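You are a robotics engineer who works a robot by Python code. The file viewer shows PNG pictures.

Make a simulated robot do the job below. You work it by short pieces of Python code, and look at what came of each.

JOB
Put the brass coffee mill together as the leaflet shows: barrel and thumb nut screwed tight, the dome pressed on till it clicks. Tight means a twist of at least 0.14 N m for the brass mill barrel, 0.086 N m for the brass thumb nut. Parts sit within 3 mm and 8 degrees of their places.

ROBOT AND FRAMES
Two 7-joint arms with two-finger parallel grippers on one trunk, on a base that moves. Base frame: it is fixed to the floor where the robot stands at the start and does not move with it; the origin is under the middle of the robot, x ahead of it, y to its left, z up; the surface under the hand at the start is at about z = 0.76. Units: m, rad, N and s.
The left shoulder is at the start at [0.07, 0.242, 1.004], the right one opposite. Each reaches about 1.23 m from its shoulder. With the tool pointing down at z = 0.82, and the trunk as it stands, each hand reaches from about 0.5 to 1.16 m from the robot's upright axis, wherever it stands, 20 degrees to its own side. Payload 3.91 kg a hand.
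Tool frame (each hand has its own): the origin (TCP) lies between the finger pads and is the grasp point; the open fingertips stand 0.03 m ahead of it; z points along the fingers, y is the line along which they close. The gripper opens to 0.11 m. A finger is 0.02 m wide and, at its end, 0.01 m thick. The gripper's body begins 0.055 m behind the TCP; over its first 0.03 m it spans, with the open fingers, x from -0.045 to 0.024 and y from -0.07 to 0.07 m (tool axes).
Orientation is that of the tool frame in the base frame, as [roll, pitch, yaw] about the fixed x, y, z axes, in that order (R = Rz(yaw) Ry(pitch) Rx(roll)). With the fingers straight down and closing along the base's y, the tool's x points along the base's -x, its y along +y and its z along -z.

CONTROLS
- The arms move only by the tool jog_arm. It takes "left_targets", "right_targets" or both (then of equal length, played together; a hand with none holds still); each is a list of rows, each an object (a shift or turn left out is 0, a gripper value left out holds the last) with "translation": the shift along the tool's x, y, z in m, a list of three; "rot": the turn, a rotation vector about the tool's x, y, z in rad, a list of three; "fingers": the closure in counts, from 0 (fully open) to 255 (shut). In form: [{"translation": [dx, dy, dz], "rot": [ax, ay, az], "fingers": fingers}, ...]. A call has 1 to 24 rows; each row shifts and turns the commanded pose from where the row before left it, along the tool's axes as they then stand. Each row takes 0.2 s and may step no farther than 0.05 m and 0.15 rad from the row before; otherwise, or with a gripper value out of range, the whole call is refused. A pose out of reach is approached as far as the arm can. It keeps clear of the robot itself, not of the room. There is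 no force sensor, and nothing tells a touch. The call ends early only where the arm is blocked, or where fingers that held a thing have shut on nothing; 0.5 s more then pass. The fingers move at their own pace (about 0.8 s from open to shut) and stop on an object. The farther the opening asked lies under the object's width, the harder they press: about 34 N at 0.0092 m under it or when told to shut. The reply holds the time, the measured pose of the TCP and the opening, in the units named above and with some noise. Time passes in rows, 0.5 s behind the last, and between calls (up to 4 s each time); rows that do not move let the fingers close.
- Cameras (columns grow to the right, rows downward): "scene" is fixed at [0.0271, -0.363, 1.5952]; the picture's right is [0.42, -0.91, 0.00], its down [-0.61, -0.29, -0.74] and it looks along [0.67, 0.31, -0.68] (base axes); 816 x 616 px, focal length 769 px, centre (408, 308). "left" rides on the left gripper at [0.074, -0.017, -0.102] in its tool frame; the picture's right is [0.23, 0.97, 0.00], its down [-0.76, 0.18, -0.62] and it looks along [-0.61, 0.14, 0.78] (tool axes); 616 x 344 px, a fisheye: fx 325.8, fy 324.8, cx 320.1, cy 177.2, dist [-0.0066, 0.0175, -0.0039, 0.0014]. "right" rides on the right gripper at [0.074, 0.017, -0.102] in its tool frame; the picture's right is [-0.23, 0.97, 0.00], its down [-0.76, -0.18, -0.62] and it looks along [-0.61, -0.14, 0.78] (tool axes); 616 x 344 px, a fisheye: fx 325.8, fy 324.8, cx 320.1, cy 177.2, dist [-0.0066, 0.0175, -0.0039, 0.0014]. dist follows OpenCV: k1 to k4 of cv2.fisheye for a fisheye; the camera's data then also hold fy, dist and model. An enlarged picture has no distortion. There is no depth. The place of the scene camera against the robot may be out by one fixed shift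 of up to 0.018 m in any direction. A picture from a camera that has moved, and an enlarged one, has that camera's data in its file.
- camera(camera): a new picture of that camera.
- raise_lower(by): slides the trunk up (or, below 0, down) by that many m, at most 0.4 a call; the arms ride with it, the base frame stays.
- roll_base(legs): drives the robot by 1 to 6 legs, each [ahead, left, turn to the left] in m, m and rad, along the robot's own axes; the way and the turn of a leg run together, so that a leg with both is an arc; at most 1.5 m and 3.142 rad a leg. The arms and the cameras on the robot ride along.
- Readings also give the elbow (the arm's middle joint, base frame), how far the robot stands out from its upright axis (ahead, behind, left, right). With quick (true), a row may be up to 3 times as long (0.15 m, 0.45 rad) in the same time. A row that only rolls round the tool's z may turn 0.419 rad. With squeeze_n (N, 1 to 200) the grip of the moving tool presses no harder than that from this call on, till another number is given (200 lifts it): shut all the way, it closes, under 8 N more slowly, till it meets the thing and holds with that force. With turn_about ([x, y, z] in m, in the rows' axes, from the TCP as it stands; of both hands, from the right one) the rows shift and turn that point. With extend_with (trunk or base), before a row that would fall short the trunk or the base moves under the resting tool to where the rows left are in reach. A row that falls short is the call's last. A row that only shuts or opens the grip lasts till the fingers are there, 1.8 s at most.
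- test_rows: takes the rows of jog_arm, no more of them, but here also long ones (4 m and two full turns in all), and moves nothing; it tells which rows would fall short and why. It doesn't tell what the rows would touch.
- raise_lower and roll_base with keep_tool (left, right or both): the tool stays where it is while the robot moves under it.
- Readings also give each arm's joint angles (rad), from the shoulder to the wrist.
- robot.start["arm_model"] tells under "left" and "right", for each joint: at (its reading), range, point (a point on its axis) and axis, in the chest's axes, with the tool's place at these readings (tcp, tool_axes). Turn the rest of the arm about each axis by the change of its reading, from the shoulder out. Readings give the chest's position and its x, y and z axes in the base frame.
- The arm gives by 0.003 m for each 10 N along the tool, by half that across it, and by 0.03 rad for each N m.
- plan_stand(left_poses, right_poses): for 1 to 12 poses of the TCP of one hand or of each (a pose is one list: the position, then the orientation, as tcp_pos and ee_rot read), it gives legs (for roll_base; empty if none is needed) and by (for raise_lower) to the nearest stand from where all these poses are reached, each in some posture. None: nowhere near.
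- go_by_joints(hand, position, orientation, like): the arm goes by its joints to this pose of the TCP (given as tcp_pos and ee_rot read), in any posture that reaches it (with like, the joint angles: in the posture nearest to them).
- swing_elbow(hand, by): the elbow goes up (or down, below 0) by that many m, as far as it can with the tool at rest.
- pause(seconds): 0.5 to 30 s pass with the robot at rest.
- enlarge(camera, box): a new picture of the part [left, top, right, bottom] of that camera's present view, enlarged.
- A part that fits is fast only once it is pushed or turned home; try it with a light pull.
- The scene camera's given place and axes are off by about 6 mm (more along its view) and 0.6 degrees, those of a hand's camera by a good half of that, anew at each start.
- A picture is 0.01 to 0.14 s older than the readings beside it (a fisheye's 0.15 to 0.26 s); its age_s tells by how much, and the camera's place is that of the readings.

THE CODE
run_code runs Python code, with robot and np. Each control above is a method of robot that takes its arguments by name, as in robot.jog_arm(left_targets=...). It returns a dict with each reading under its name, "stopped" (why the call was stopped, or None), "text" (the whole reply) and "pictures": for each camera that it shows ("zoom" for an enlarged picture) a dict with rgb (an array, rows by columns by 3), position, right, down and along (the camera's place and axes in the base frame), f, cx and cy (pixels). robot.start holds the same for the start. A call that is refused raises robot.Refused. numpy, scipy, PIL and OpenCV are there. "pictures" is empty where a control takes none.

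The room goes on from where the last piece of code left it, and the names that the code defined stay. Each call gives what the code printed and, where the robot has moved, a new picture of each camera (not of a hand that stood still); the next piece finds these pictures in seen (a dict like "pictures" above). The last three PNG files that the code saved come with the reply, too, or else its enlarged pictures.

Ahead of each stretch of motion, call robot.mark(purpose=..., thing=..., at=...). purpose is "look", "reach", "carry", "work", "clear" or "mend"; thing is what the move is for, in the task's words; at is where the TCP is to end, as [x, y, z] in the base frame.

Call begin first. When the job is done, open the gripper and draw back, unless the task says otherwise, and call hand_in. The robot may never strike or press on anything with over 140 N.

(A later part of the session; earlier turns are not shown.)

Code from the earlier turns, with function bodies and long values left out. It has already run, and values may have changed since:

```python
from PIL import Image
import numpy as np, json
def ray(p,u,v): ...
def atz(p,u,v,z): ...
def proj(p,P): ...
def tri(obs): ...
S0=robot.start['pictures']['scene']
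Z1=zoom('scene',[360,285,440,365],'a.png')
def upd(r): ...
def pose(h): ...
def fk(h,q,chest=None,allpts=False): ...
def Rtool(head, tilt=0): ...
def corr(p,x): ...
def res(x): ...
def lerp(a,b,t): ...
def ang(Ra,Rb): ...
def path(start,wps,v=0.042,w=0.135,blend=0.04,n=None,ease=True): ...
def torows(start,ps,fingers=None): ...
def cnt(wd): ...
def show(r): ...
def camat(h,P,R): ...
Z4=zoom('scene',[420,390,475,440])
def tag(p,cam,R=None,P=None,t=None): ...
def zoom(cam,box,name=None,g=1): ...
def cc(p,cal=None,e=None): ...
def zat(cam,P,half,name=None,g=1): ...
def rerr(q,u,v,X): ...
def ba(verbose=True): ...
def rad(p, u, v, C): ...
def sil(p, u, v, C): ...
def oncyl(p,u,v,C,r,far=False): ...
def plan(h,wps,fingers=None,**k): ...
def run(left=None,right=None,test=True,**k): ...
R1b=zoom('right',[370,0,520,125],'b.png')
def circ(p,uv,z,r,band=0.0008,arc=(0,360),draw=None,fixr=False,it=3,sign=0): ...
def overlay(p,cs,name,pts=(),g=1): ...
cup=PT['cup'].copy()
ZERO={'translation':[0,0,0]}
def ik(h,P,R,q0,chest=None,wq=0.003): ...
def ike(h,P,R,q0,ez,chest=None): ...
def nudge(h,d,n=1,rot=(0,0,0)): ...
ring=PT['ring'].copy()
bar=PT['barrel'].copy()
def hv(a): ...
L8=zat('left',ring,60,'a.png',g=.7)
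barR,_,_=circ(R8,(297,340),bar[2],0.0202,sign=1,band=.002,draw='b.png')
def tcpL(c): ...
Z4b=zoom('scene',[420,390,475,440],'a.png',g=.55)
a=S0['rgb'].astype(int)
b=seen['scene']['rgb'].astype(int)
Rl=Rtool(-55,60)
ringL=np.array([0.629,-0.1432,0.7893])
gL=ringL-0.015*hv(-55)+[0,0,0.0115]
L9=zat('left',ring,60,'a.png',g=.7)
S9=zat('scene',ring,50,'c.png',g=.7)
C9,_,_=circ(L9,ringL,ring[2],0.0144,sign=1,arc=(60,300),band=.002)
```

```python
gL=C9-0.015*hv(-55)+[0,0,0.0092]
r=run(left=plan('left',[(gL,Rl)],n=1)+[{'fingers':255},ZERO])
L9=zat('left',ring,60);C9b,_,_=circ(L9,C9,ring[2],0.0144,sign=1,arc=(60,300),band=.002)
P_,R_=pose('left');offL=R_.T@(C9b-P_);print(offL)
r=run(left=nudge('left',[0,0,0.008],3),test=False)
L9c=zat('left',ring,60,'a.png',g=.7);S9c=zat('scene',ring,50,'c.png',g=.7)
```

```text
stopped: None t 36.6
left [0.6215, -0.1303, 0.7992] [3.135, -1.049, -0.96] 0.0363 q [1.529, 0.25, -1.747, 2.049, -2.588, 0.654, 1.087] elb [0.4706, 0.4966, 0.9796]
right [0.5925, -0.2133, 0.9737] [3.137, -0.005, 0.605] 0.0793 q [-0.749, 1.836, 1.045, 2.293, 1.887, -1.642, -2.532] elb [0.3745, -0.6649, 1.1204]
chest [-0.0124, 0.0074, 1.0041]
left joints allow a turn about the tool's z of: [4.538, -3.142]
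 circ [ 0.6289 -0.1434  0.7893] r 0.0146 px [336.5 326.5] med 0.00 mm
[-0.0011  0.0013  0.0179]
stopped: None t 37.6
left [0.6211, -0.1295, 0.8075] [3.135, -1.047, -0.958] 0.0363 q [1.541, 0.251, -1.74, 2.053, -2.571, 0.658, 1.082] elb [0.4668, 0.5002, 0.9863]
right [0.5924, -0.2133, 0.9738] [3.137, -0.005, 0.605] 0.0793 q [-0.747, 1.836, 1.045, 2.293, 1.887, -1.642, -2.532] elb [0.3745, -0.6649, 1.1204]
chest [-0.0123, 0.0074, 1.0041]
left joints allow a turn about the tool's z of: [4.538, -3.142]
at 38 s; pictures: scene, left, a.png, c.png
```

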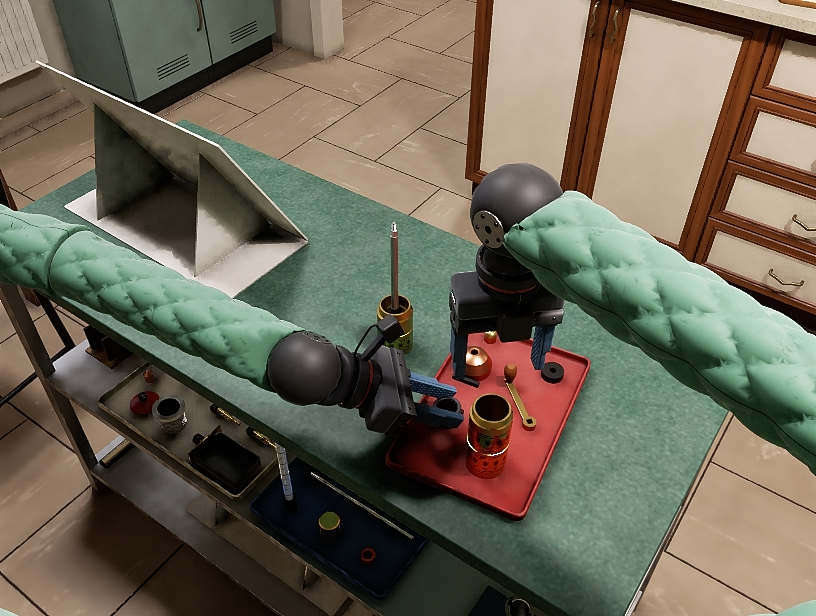

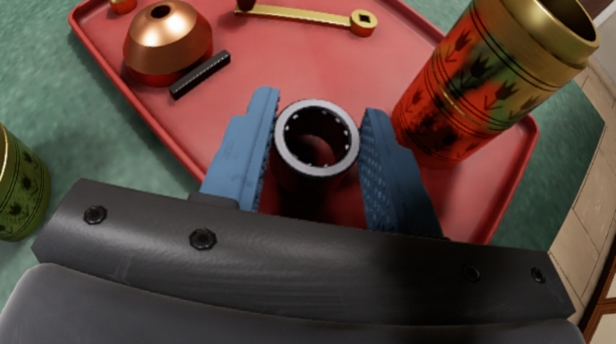

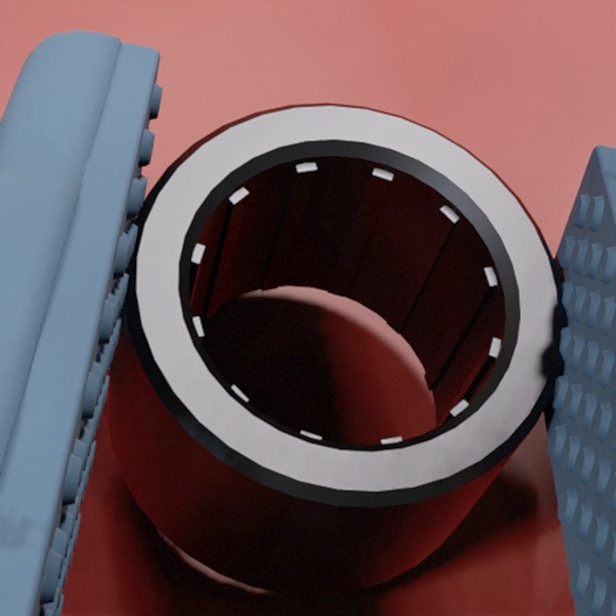

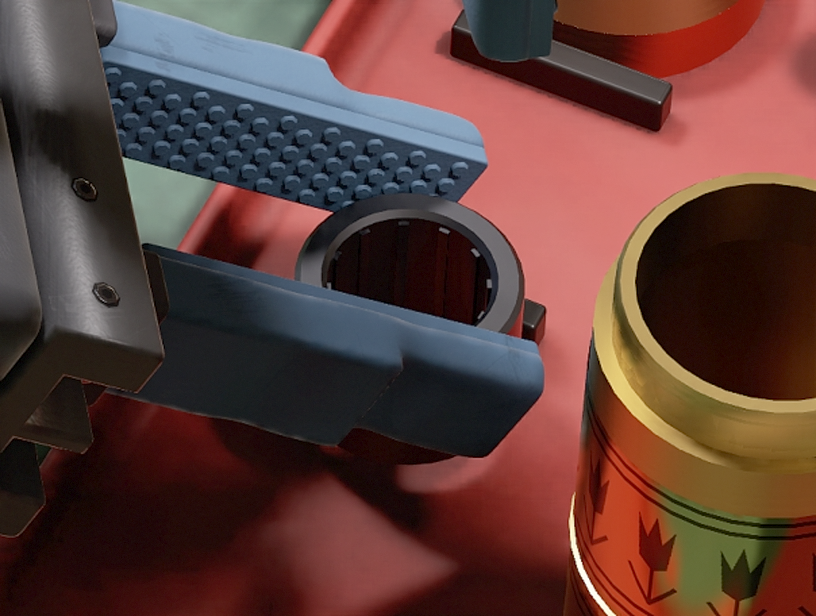

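```python
Rl=R_.copy();offL[1]=0.0005
robot.mark(purpose='carry',thing='ring burr',at=tcpL([cup[0],cup[1],0.857]).tolist())
r=run(left=plan('left',[(tcpL([C9[0],C9[1],0.83]),Rl),(tcpL([0.64,-0.06,1.045]),Rl),(tcpL([0.732,-0.0148,1.045]),Rl),(tcpL([0.732,-0.0148,1.02]),Rl)],blend=[.02,.045,.015],v=0.033)+[ZERO])
L10=zoom('left',[255,65,385,205],'a.png',g=.7);S10=zat('scene',[cup[0],cup[1],1.0],55,'c.png',g=.8)
```

```text
stopped: None t 40.6
left [0.7243, -0.0036, 1.0312] [3.135, -1.047, -0.96] 0.0363 q [1.997, 0.419, -1.812, 1.904, -1.634, 0.377, 0.469] elb [0.3842, 0.5671, 1.2086]
right [0.5921, -0.2134, 0.974] [3.137, -0.005, 0.605] 0.0793 q [-0.742, 1.834, 1.04, 2.293, 1.888, -1.642, -2.534] elb [0.3739, -0.6647, 1.1187]
chest [-0.0125, 0.0081, 1.0035]
left joints allow a turn about the tool's z of: [3.316, -2.618]
at 41 s; pictures: scene, left, a.png, c.png
```

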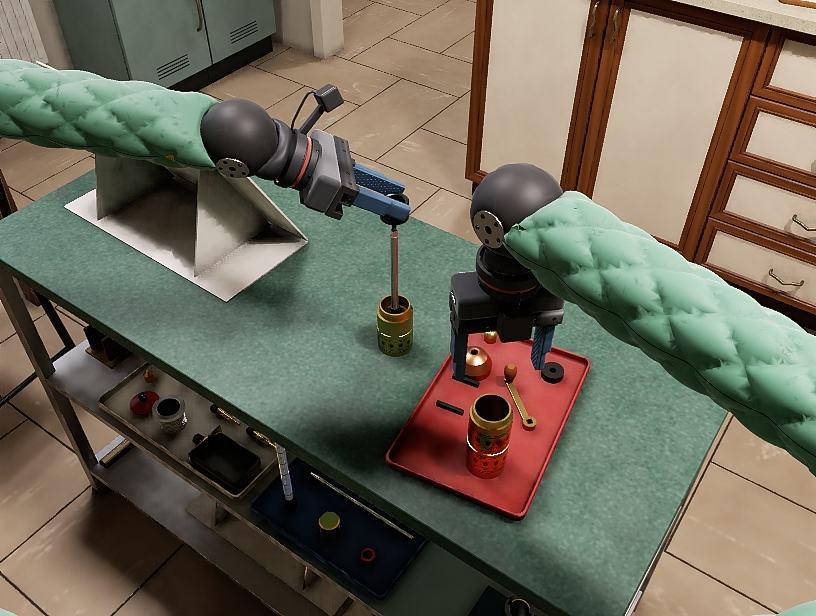

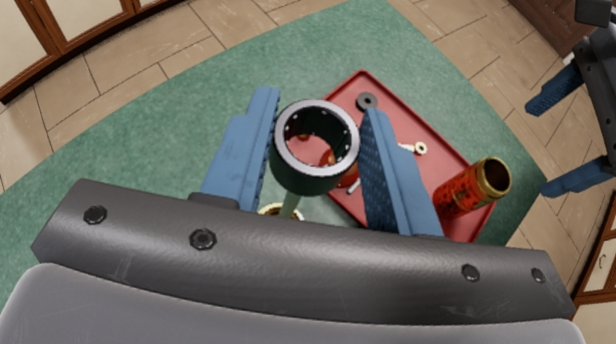

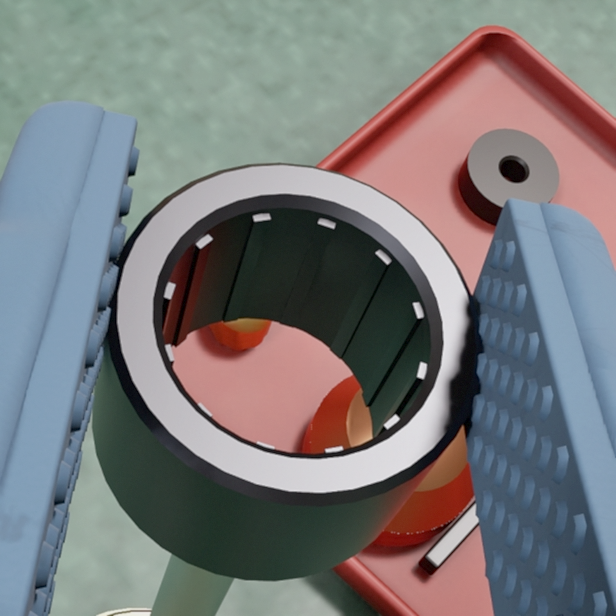

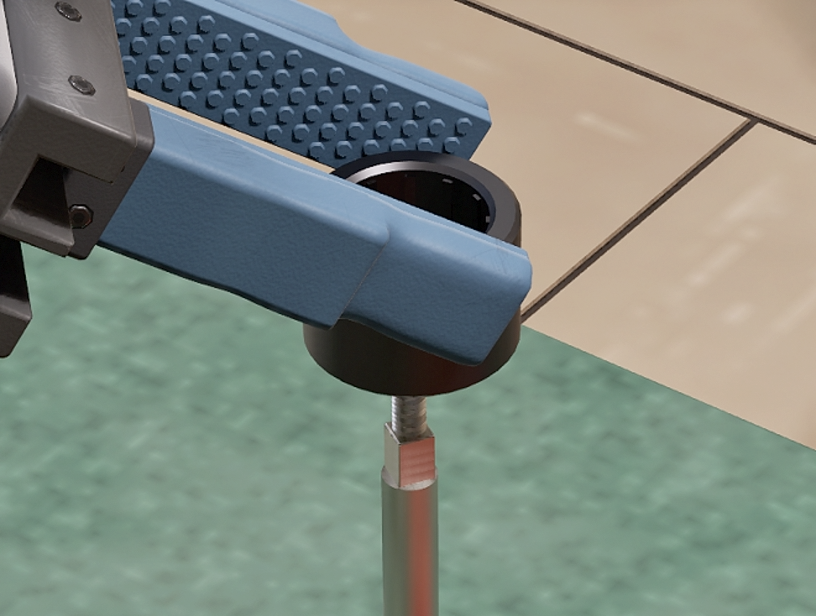

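```python
r=run(left=plan('left',[(tcpL([0.732,-0.0148,0.874]),Rl)],v=0.025)+[ZERO])
L11=zoom('left',[240,75,390,225],'a.png',g=.7);S11=zat('scene',cup+[0,0,0.01],45,'c.png',g=.7)
P_,R_=pose('left');print(P_+R_@offL)
```

```text
stopped: None t 42.6
left [0.7235, -0.0019, 0.8837] [3.135, -1.05, -0.958] 0.0363 q [1.754, 0.422, -1.819, 1.93, -2.077, 0.374, 0.689] elb [0.41, 0.5756, 1.0894]
right [0.5923, -0.2134, 0.9739] [3.139, -0.005, 0.605] 0.0793 q [-0.742, 1.834, 1.04, 2.293, 1.887, -1.642, -2.534] elb [0.3736, -0.6677, 1.1178]
chest [-0.0122, 0.0082, 1.0039]
left joints allow a turn about the tool's z of: [4.712, -3.316]
[ 0.7316 -0.0145  0.8738]
at 43 s; pictures: scene, left, a.png, c.png
```

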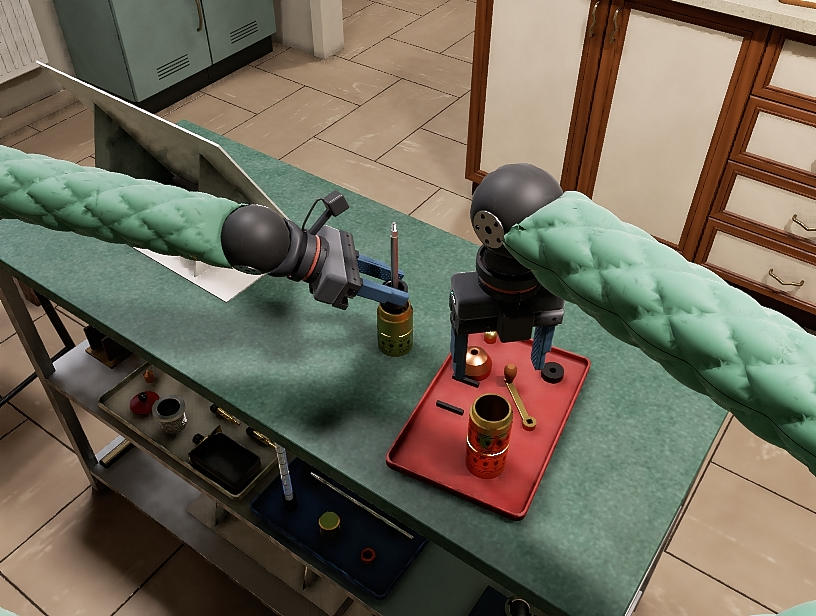

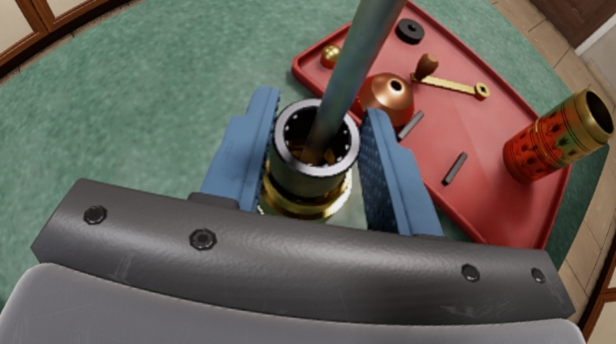

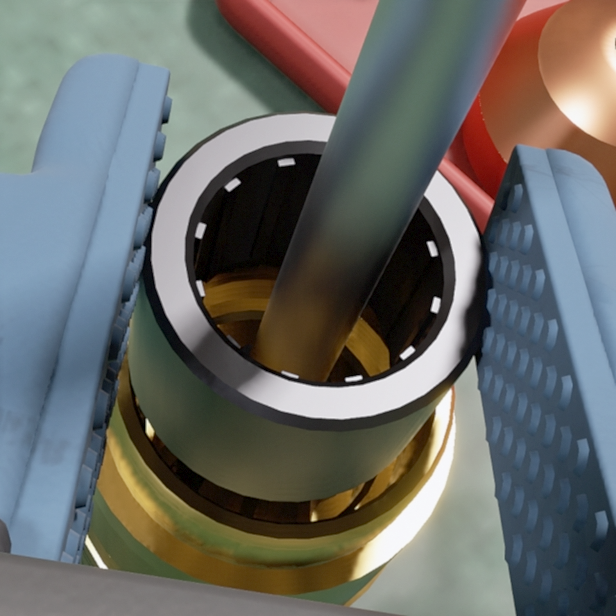

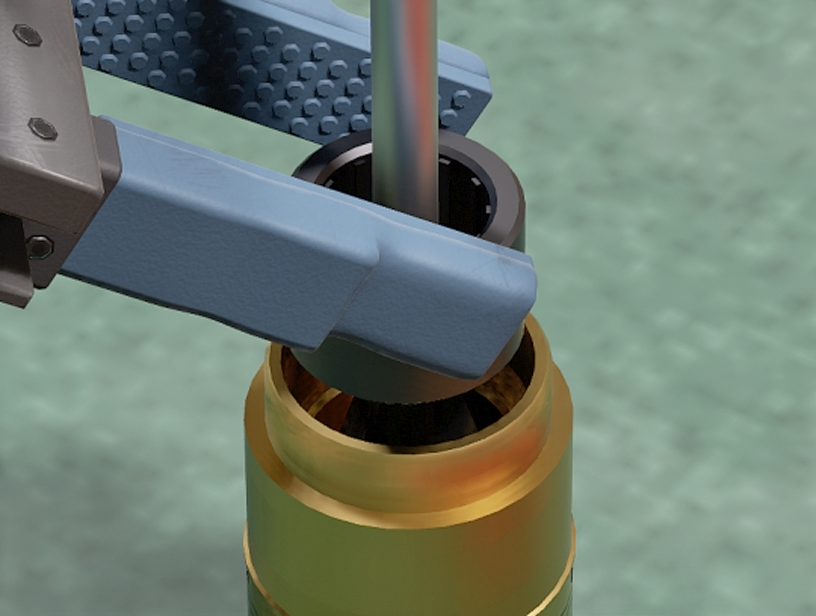

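```python
Cr,_,_=circ(L11,(321,266),0.8738,0.0145,sign=1,arc=(30,110,190,290),band=.001)
print(sil(L11,294,245,Cr),sil(L11,386,270,Cr))
Cc,_,_=circ(L11,cup,cup[2],0.0199,sign=1,arc=(-60,50),band=.0015,fixr=True,draw='a.png')
print((Cc-Cr)@hv(-55),(Cc-Cr)@hv(35))
```

```text
circ [ 0.7334 -0.0142  0.8738] r 0.0146 px [323.  259.5] med 0.03 mm
[-0.0034  0.8744] [0.0064 0.8781]
 circ [ 0.7315 -0.0133  0.8416] r 0.0199 px [279.7 388.2] med 0.14 mm
-0.001841248531994966 -0.0010354233862630527
at 43 s; pictures: a.png
```

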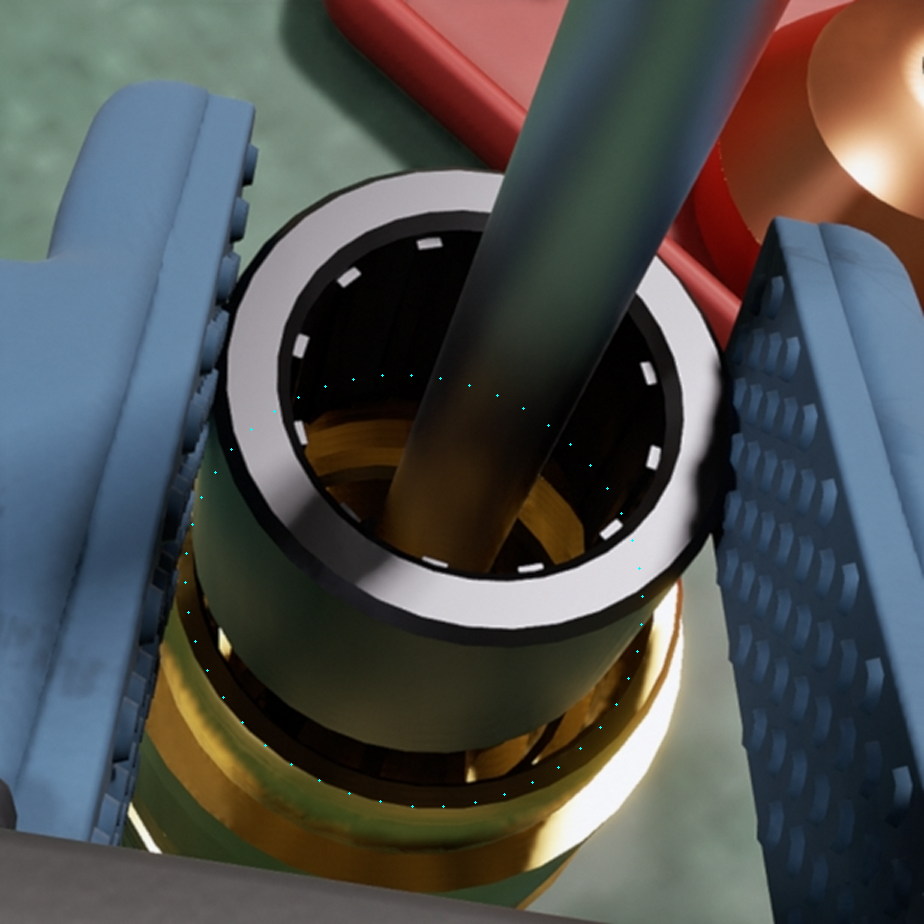

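```python
P_,R_=pose('left');t=P_-0.0012*hv(35);t[2]=0.8668
r=run(left=plan('left',[(t+[0,0,0.014],R_),(t,R_)],v=0.005,blend=0.001)+[ZERO])
L12=zoom('left',[240,75,390,225],'a.png',g=.7);S12=zat('scene',cup+[0,0,0.01],45,'c.png',g=.7)
```

```text
stopped: None t 44.0
left [0.7231, -0.0028, 0.8664] [3.132, -1.048, -0.958] 0.0363 q [1.717, 0.422, -1.81, 1.93, -2.124, 0.382, 0.703] elb [0.4183, 0.5782, 1.0711]
right [0.5925, -0.2132, 0.9738] [3.137, -0.005, 0.605] 0.0793 q [-0.744, 1.834, 1.04, 2.295, 1.887, -1.641, -2.534] elb [0.3727, -0.664, 1.1225]
chest [-0.0112, 0.0078, 1.0049]
left joints allow a turn about the tool's z of: [4.538, -3.316]
at 44 s; pictures: scene, left, a.png, c.png
```

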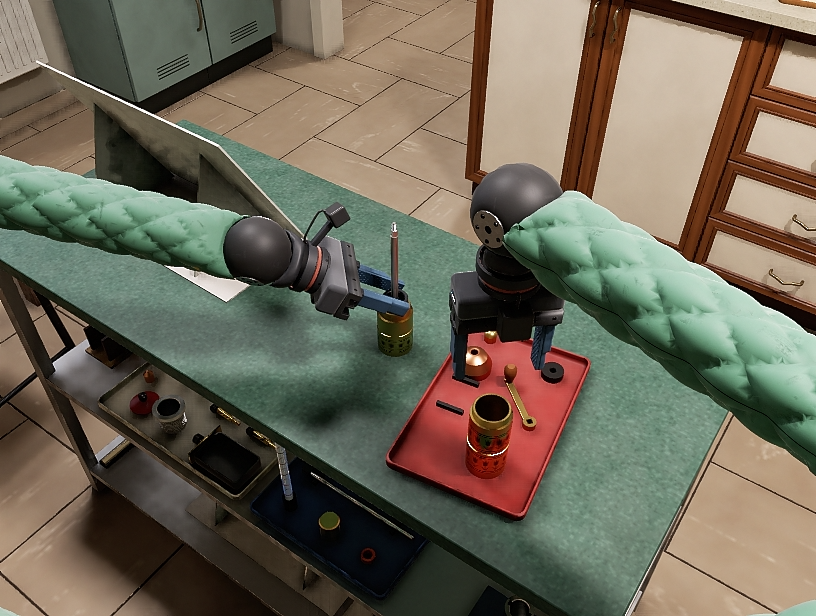

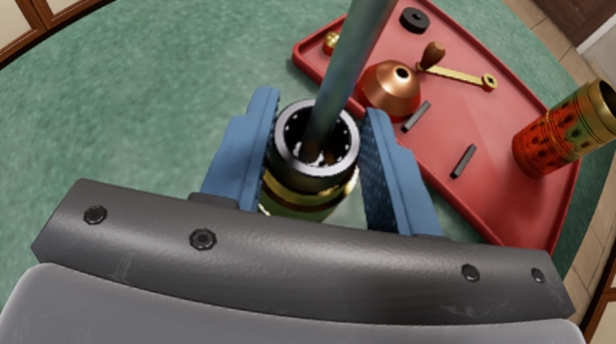

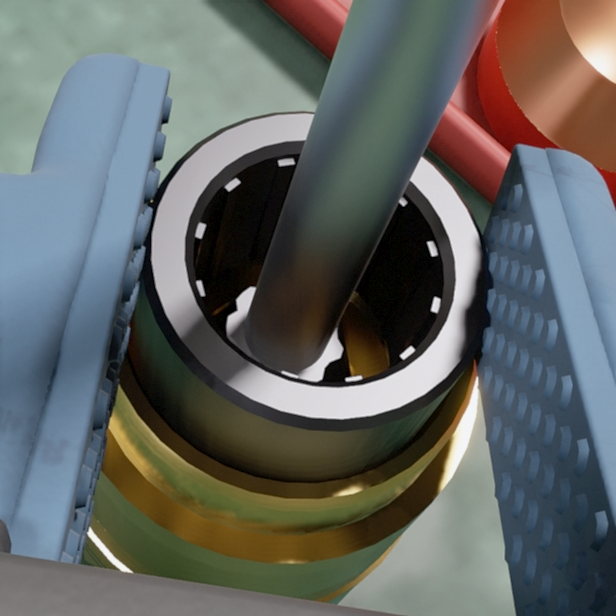

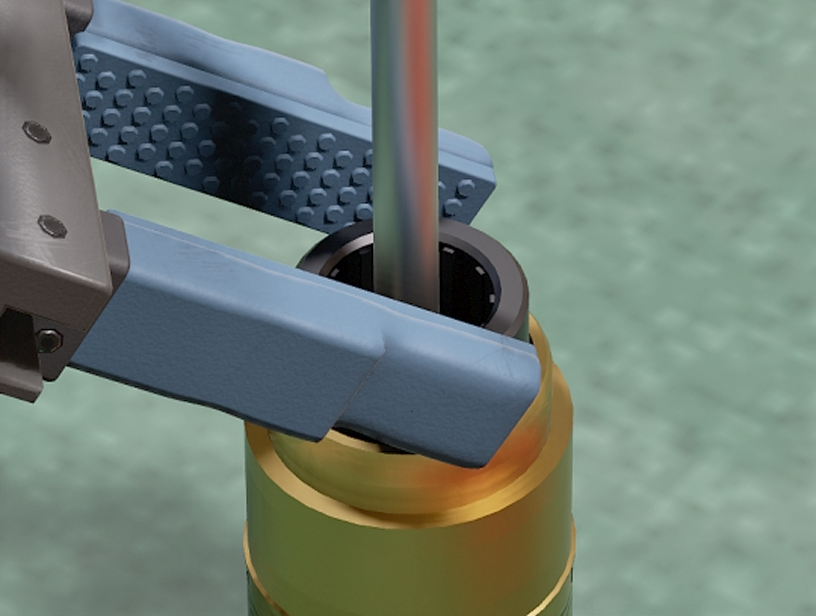

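```python
Rh=Rtool(-55,66);cupL=np.array([0.7322,-0.0145,0.787]);hL=cupL-0.015*Rh[:,2]
robot.mark(purpose='clear',thing='ring burr',at=pose('left')[0].tolist())
r=run(left=[{'fingers':cnt(0.075)}],test=False)
L13=zoom('left',[240,75,390,225],'a.png',g=.7);S13=zat('scene',cup+[0,0,0.01],45,'c.png',g=.7)
```

```text
stopped: None t 44.8
left [0.7233, -0.0027, 0.8668] [3.128, -1.055, -0.955] 0.0754 q [1.71, 0.424, -1.805, 1.93, -2.131, 0.38, 0.707] elb [0.4156, 0.5812, 1.0669]
right [0.5925, -0.2133, 0.9737] [3.137, -0.005, 0.605] 0.0793 q [-0.744, 1.834, 1.04, 2.293, 1.887, -1.641, -2.534] elb [0.3723, -0.6679, 1.1213]
chest [-0.0113, 0.0077, 1.0049]
left joints allow a turn about the tool's z of: [4.538, -3.316]
at 45 s; pictures: scene, left, a.png, c.png
```

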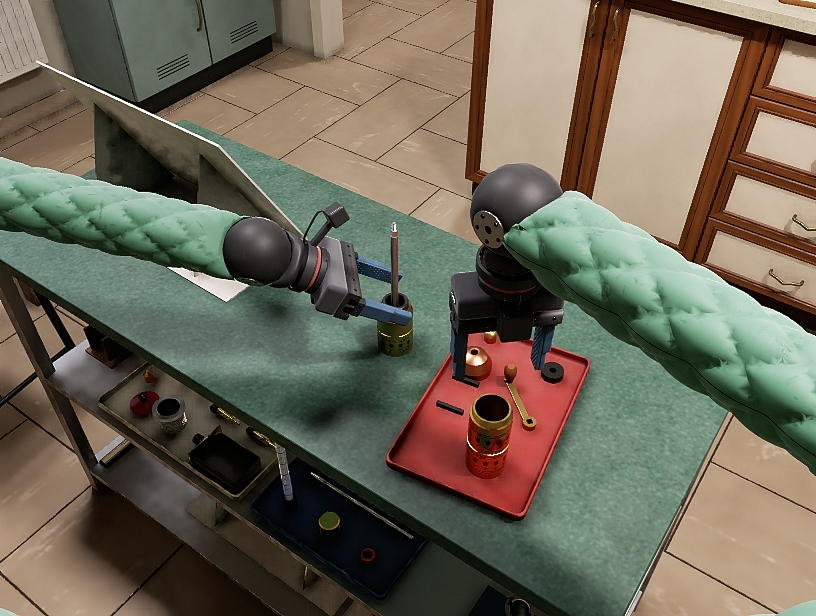

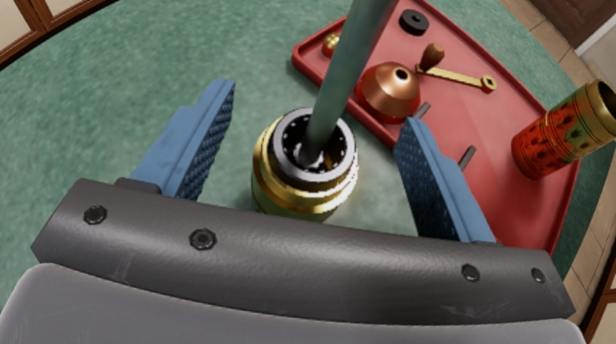

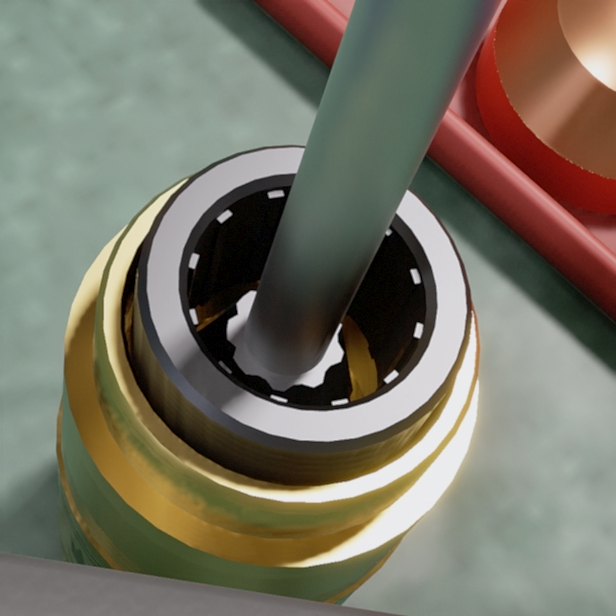

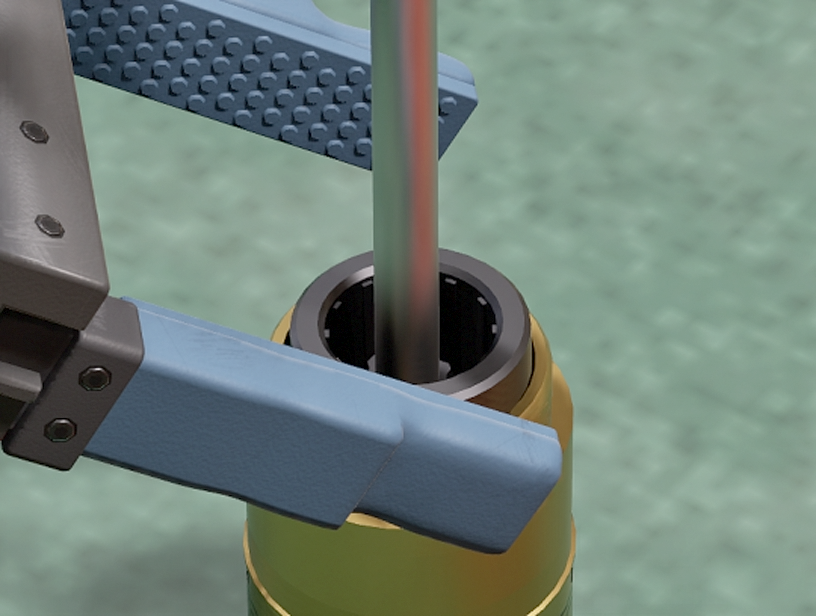

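```python
print('ring top',sil(S13,410.5,326,cup))
R8=zat('right',bar,70);barR,_,_=circ(R8,barR,bar[2],0.0202,sign=1,band=.002)
gR=barR+[0,0,0.001];Rb_=Rtool(45)
robot.mark(purpose='reach',thing='brass mill barrel',at=gR.tolist())
r=run(plan('left',[(hL,Rh)],n=5)+[ZERO],plan('right',[(gR,Rb_)],n=5)+[ZERO])
L14=zoom('left',[230,20,410,200]);R14=zoom('right',[230,70,410,240]);S14=zat('scene',cup,130,'c.png')
Cc,_,_=circ(L14,cup,0.8296,0.026,arc=(-90,90),band=.002,draw='a.png')
Cb,_,_=circ(R14,barR,bar[2],0.0203,sign=1,band=.002,draw='b.png')
for h,C_ in(('left',Cc),('right',Cb)):
    P_,R_=pose(h);print(h,R_.T@(C_-P_))
```

```text
ring top [0.0005 0.8484]
 circ [ 0.589  -0.2137  0.8734] r 0.0203 px [295.  341.2] med 0.00 mm
stopped: None t 46.3
left [0.7247, -0.002, 0.7915] [-3.133, -1.147, -0.965] 0.0754 q [1.468, 0.449, -1.702, 1.916, -2.405, 0.379, 0.747] elb [0.4093, 0.5894, 0.9485]
right [0.5881, -0.2146, 0.8749] [-3.141, 0.0, 0.787] 0.0793 q [-0.85, 1.806, 0.942, 2.347, 1.73, -1.515, -2.698] elb [0.3771, -0.6703, 1.0901]
chest [-0.0114, 0.0078, 1.0045]
left joints allow a turn about the tool's z of: [4.363, -3.491]
right joints allow a turn about the tool's z of: [5.76, -0.175]
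 circ [ 0.7322 -0.0162  0.8296] r 0.0268 px [406.8 146.5] med 0.05 mm
 circ [ 0.5891 -0.2135  0.8734] r 0.0204 px [323.4 330.6] med 0.00 mm
left [ 0.0413  0.002  -0.0012]
right [ 0.0015 -0.0001  0.0015]
at 46 s; pictures: scene, right, left, c.png, a.png, b.png
```

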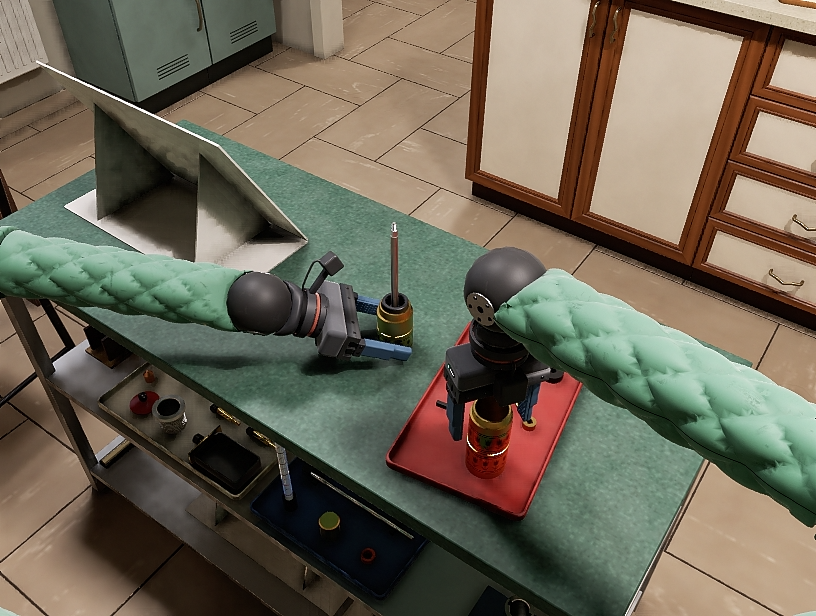

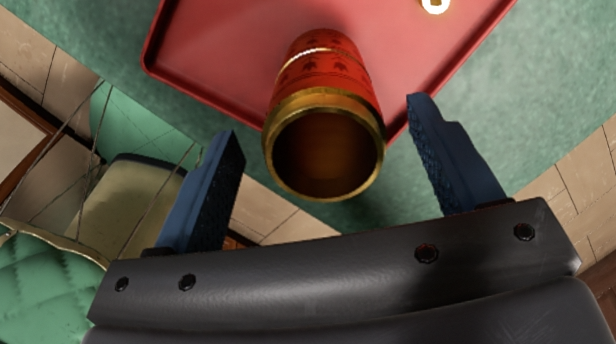

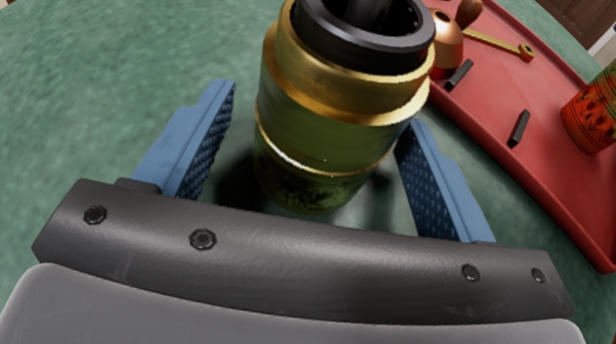

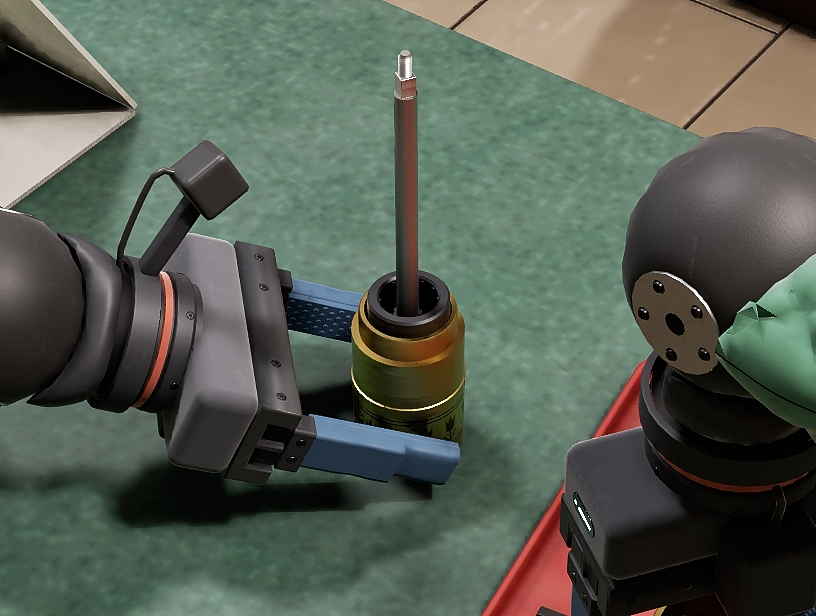

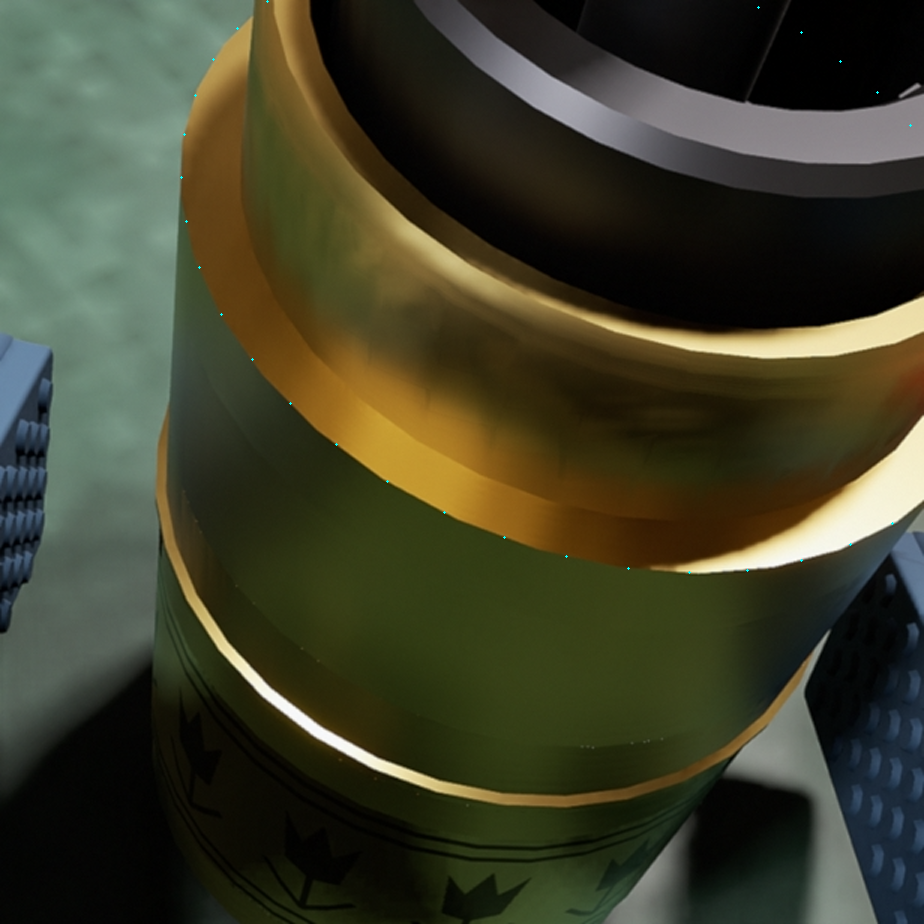

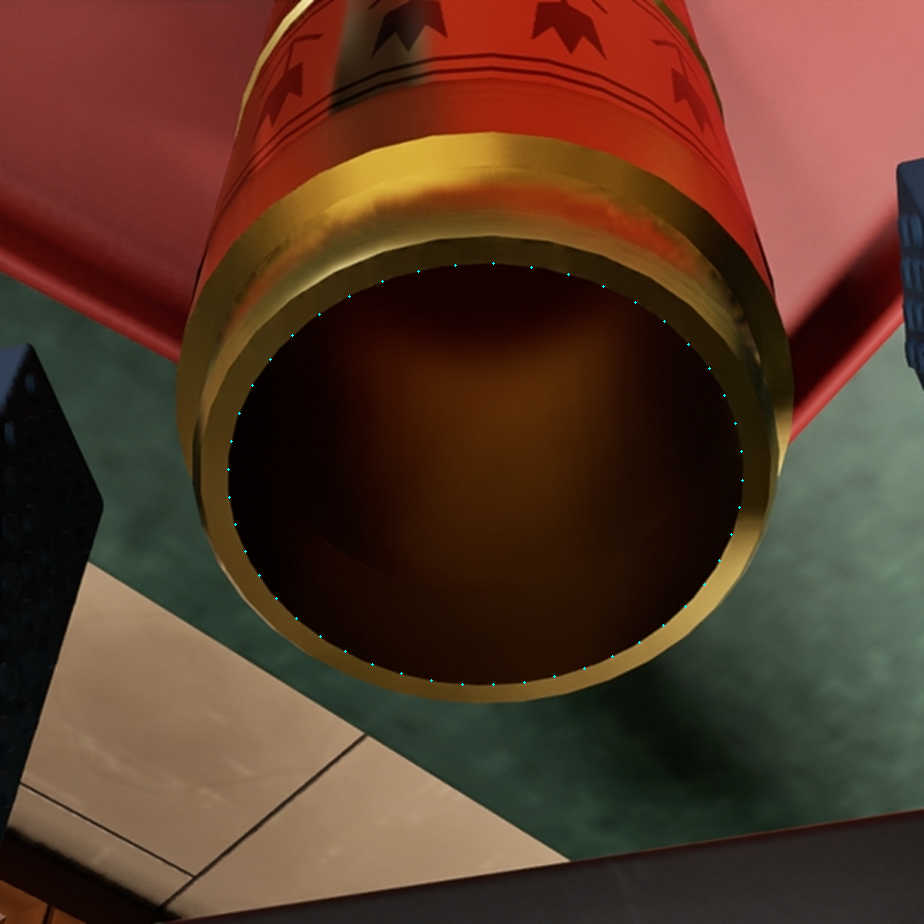

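```python
r=run([{'translation':[0,0.0017,0]},{'fingers':255},ZERO],[{'translation':[0.0013,0,0]},{'fingers':255},ZERO],test=False)
R15=zoom('right',[230,70,410,240]);S15=zat('scene',cup+[0,0,0.01],45,'c.png',g=.8)
Cb,_,_=circ(R15,barR,bar[2],0.0203,sign=1,band=.002)
P_,R_=pose('right');offB=R_.T@(Cb-P_);print(offB)
circ(S15,cup,0.8296,0.026,arc=(-80,80),band=.002);circ(Z1,cup,0.8296,0.026,arc=(-80,80),band=.002)
```

```text
stopped: None t 47.6
left [0.7246, -0.0045, 0.7926] [-3.134, -1.151, -0.971] 0.0511 q [1.468, 0.449, -1.703, 1.916, -2.4, 0.368, 0.74] elb [0.4093, 0.5894, 0.9485]
right [0.589, -0.2139, 0.874] [-3.134, 0.001, 0.784] 0.0515 q [-0.852, 1.808, 0.941, 2.344, 1.731, -1.511, -2.698] elb [0.3795, -0.6716, 1.0933]
chest [-0.0111, 0.0078, 1.0044]
left joints allow a turn about the tool's z of: [4.363, -3.491]
right joints allow a turn about the tool's z of: [5.76, -0.175]
 circ [ 0.5892 -0.2119  0.8734] r 0.0205 px [308.6 345.4] med 0.05 mm
[ 0.0016 -0.0012  0.0006]
 circ [ 0.7315 -0.0147  0.8296] r 0.0260 px [409.2 416.5] med 0.04 mm
 circ [ 0.732  -0.0143  0.8296] r 0.0259 px [369.9 197.7] med 0.01 mm
at 48 s; pictures: scene, right, left, c.png
```

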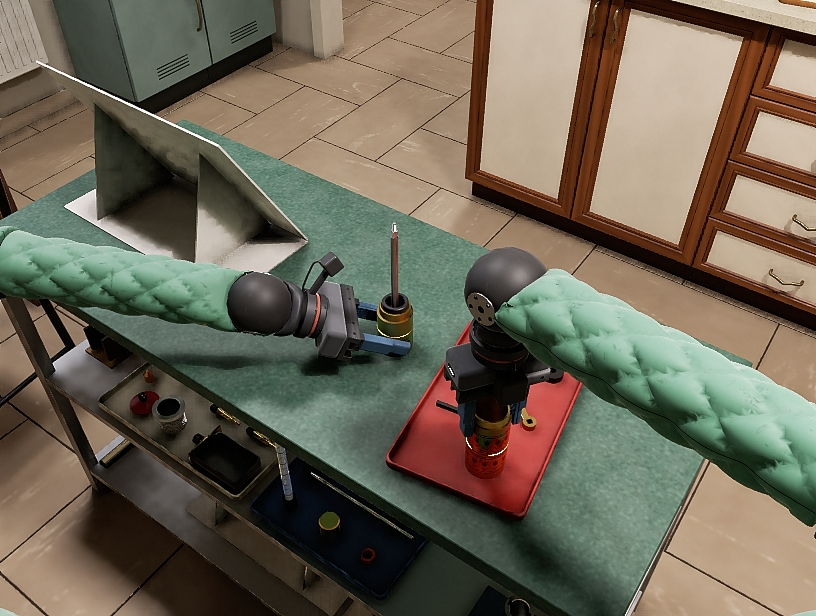

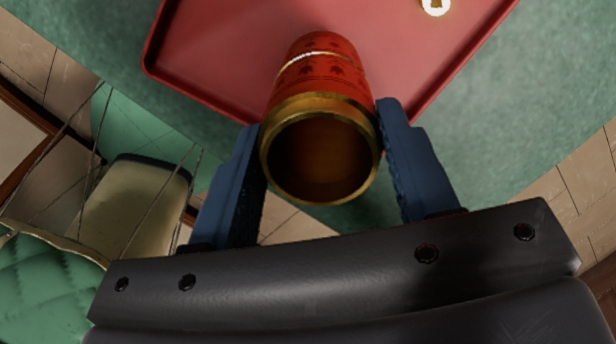

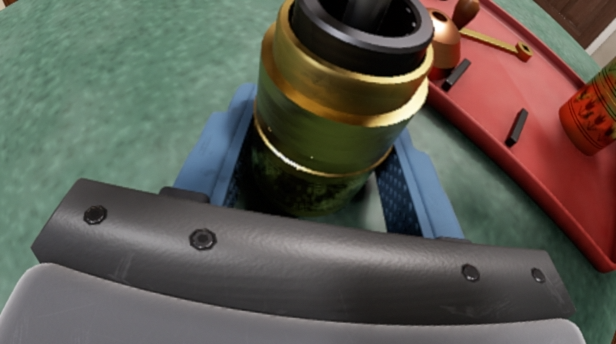

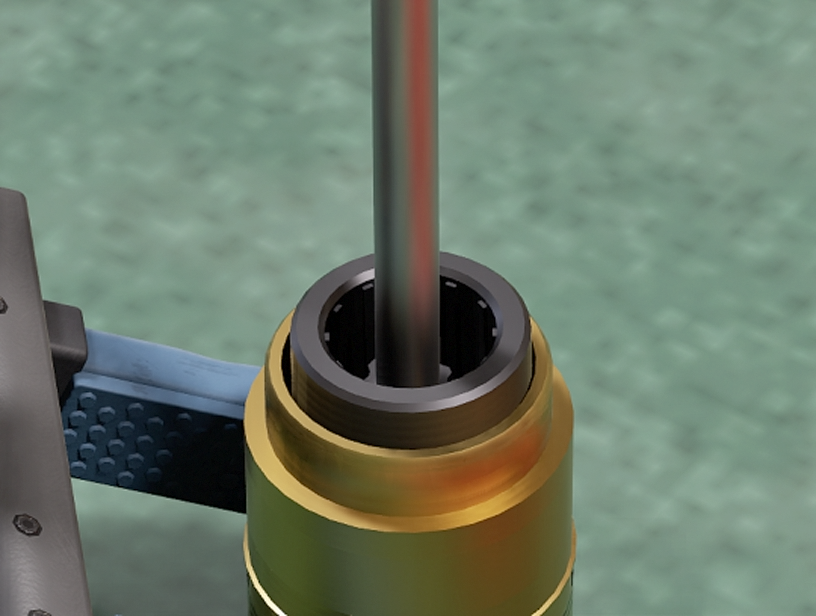

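```python
cupS=cup+[-0.0005,-0.0004,0];ax=np.array([0.7303,-0.0137,0])
P_,R_=pose('right');Rb_=Rtool(50)
robot.mark(purpose='carry',thing='brass mill barrel',at=[ax[0],ax[1],0.95])
o_=-Rb_@[0.001,0,0]
r=run(right=plan('right',[(P_+[0,0,0.05],R_),(ax+[-0.04,-0.06,1.125],Rb_),(ax+o_+[0,0,1.125],Rb_),(ax+o_+[0,0,1.105],Rb_)],blend=[.03,.05,.012],v=0.035)+[ZERO])
R16=zoom('right',[220,15,420,225],'a.png',g=.7);S16=zat('scene',[cup[0],cup[1],1.02],110,'c.png',g=.8)
```

```text
stopped: None t 50.6
left [0.7249, -0.0046, 0.7926] [-3.135, -1.151, -0.973] 0.0511 q [1.468, 0.449, -1.702, 1.918, -2.403, 0.375, 0.742] elb [0.4093, 0.5894, 0.9485]
right [0.7268, -0.0146, 1.105] [3.137, 0.001, 0.874] 0.0514 q [-0.796, 2.368, 1.124, 1.815, 2.103, -1.574, -2.824] elb [0.4986, -0.464, 1.2804]
chest [-0.0108, 0.0094, 1.003]
right joints allow a turn about the tool's z of: [5.934, -0.175]
at 51 s; pictures: scene, right, a.png, c.png
```

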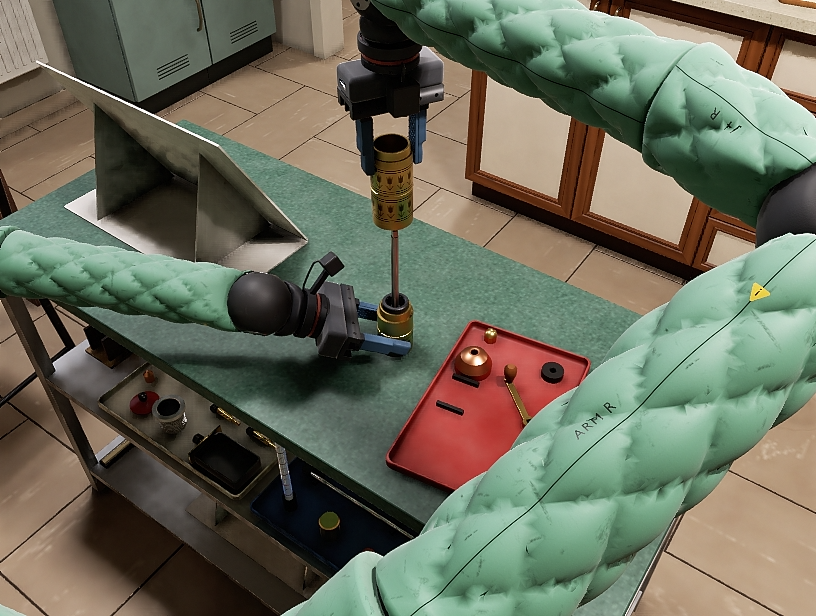

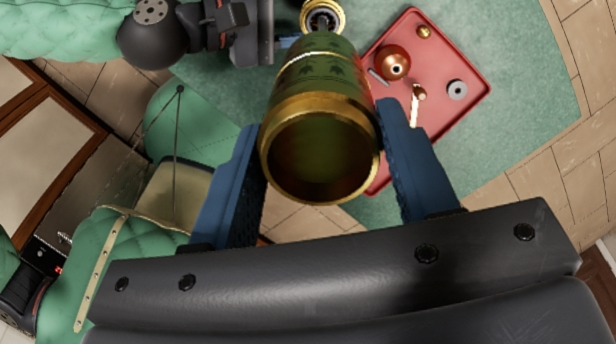

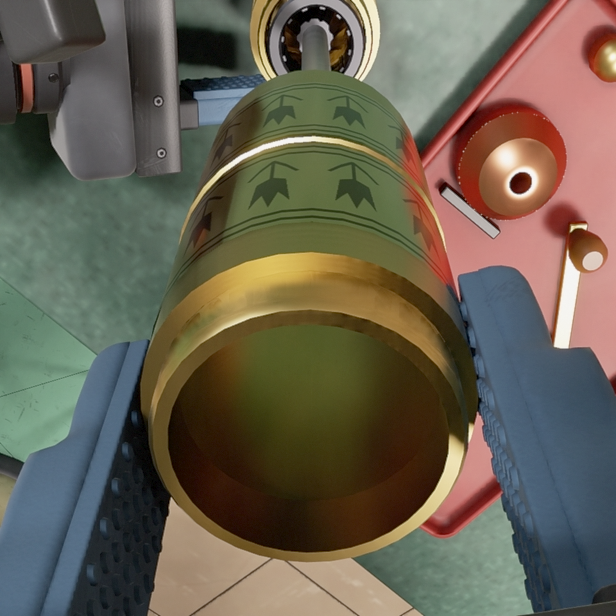

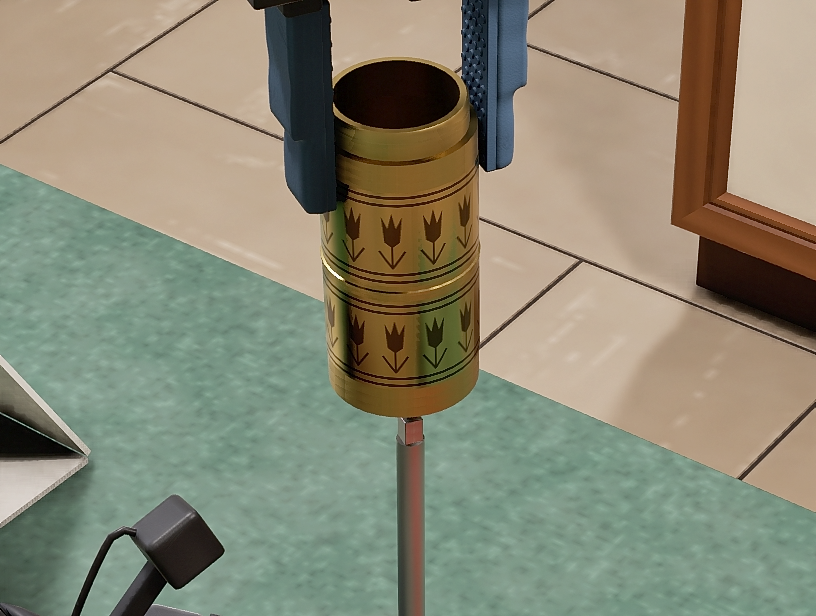

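```python
print([sil(S16,*uv,cupS) for uv in[(329,375),(479,372),(326,92),(471,92),(397,440),(424,440)]])
t=np.array([0.7292,-0.0155,0.967])
r=run(right=plan('right',[(t+[0,0,0.132],Rb_),(t,Rb_)],blend=0.002,v=0.022)+[ZERO])
R17=zoom('right',[240,0,410,140],'a.png',g=.7);S17=zat('scene',[cup[0],cup[1],0.89],90,'c.png',g=.8);L17=zoom('left',[230,0,470,150],'b.png',g=.7)
```

```text
[array([-0.0272,  0.9935]), array([0.0246, 0.994 ]), array([-0.0249,  1.1051]), array([0.0213, 1.1045]), array([-0.0041,  0.9641]), array([0.0054, 0.9639])]
stopped: None t 52.6
left [0.7248, -0.0044, 0.7926] [-3.137, -1.149, -0.97] 0.0511 q [1.471, 0.449, -1.703, 1.92, -2.4, 0.374, 0.74] elb [0.4093, 0.5894, 0.9485]
right [0.732, -0.0144, 0.9652] [3.139, 0.003, 0.874] 0.0514 q [-0.925, 2.337, 1.056, 1.92, 1.962, -1.408, -2.775] elb [0.5262, -0.4745, 1.2276]
chest [-0.0113, 0.0094, 1.0034]
right joints allow a turn about the tool's z of: [5.934, -0.175]
at 53 s; pictures: scene, right, a.png, c.png, b.png
```

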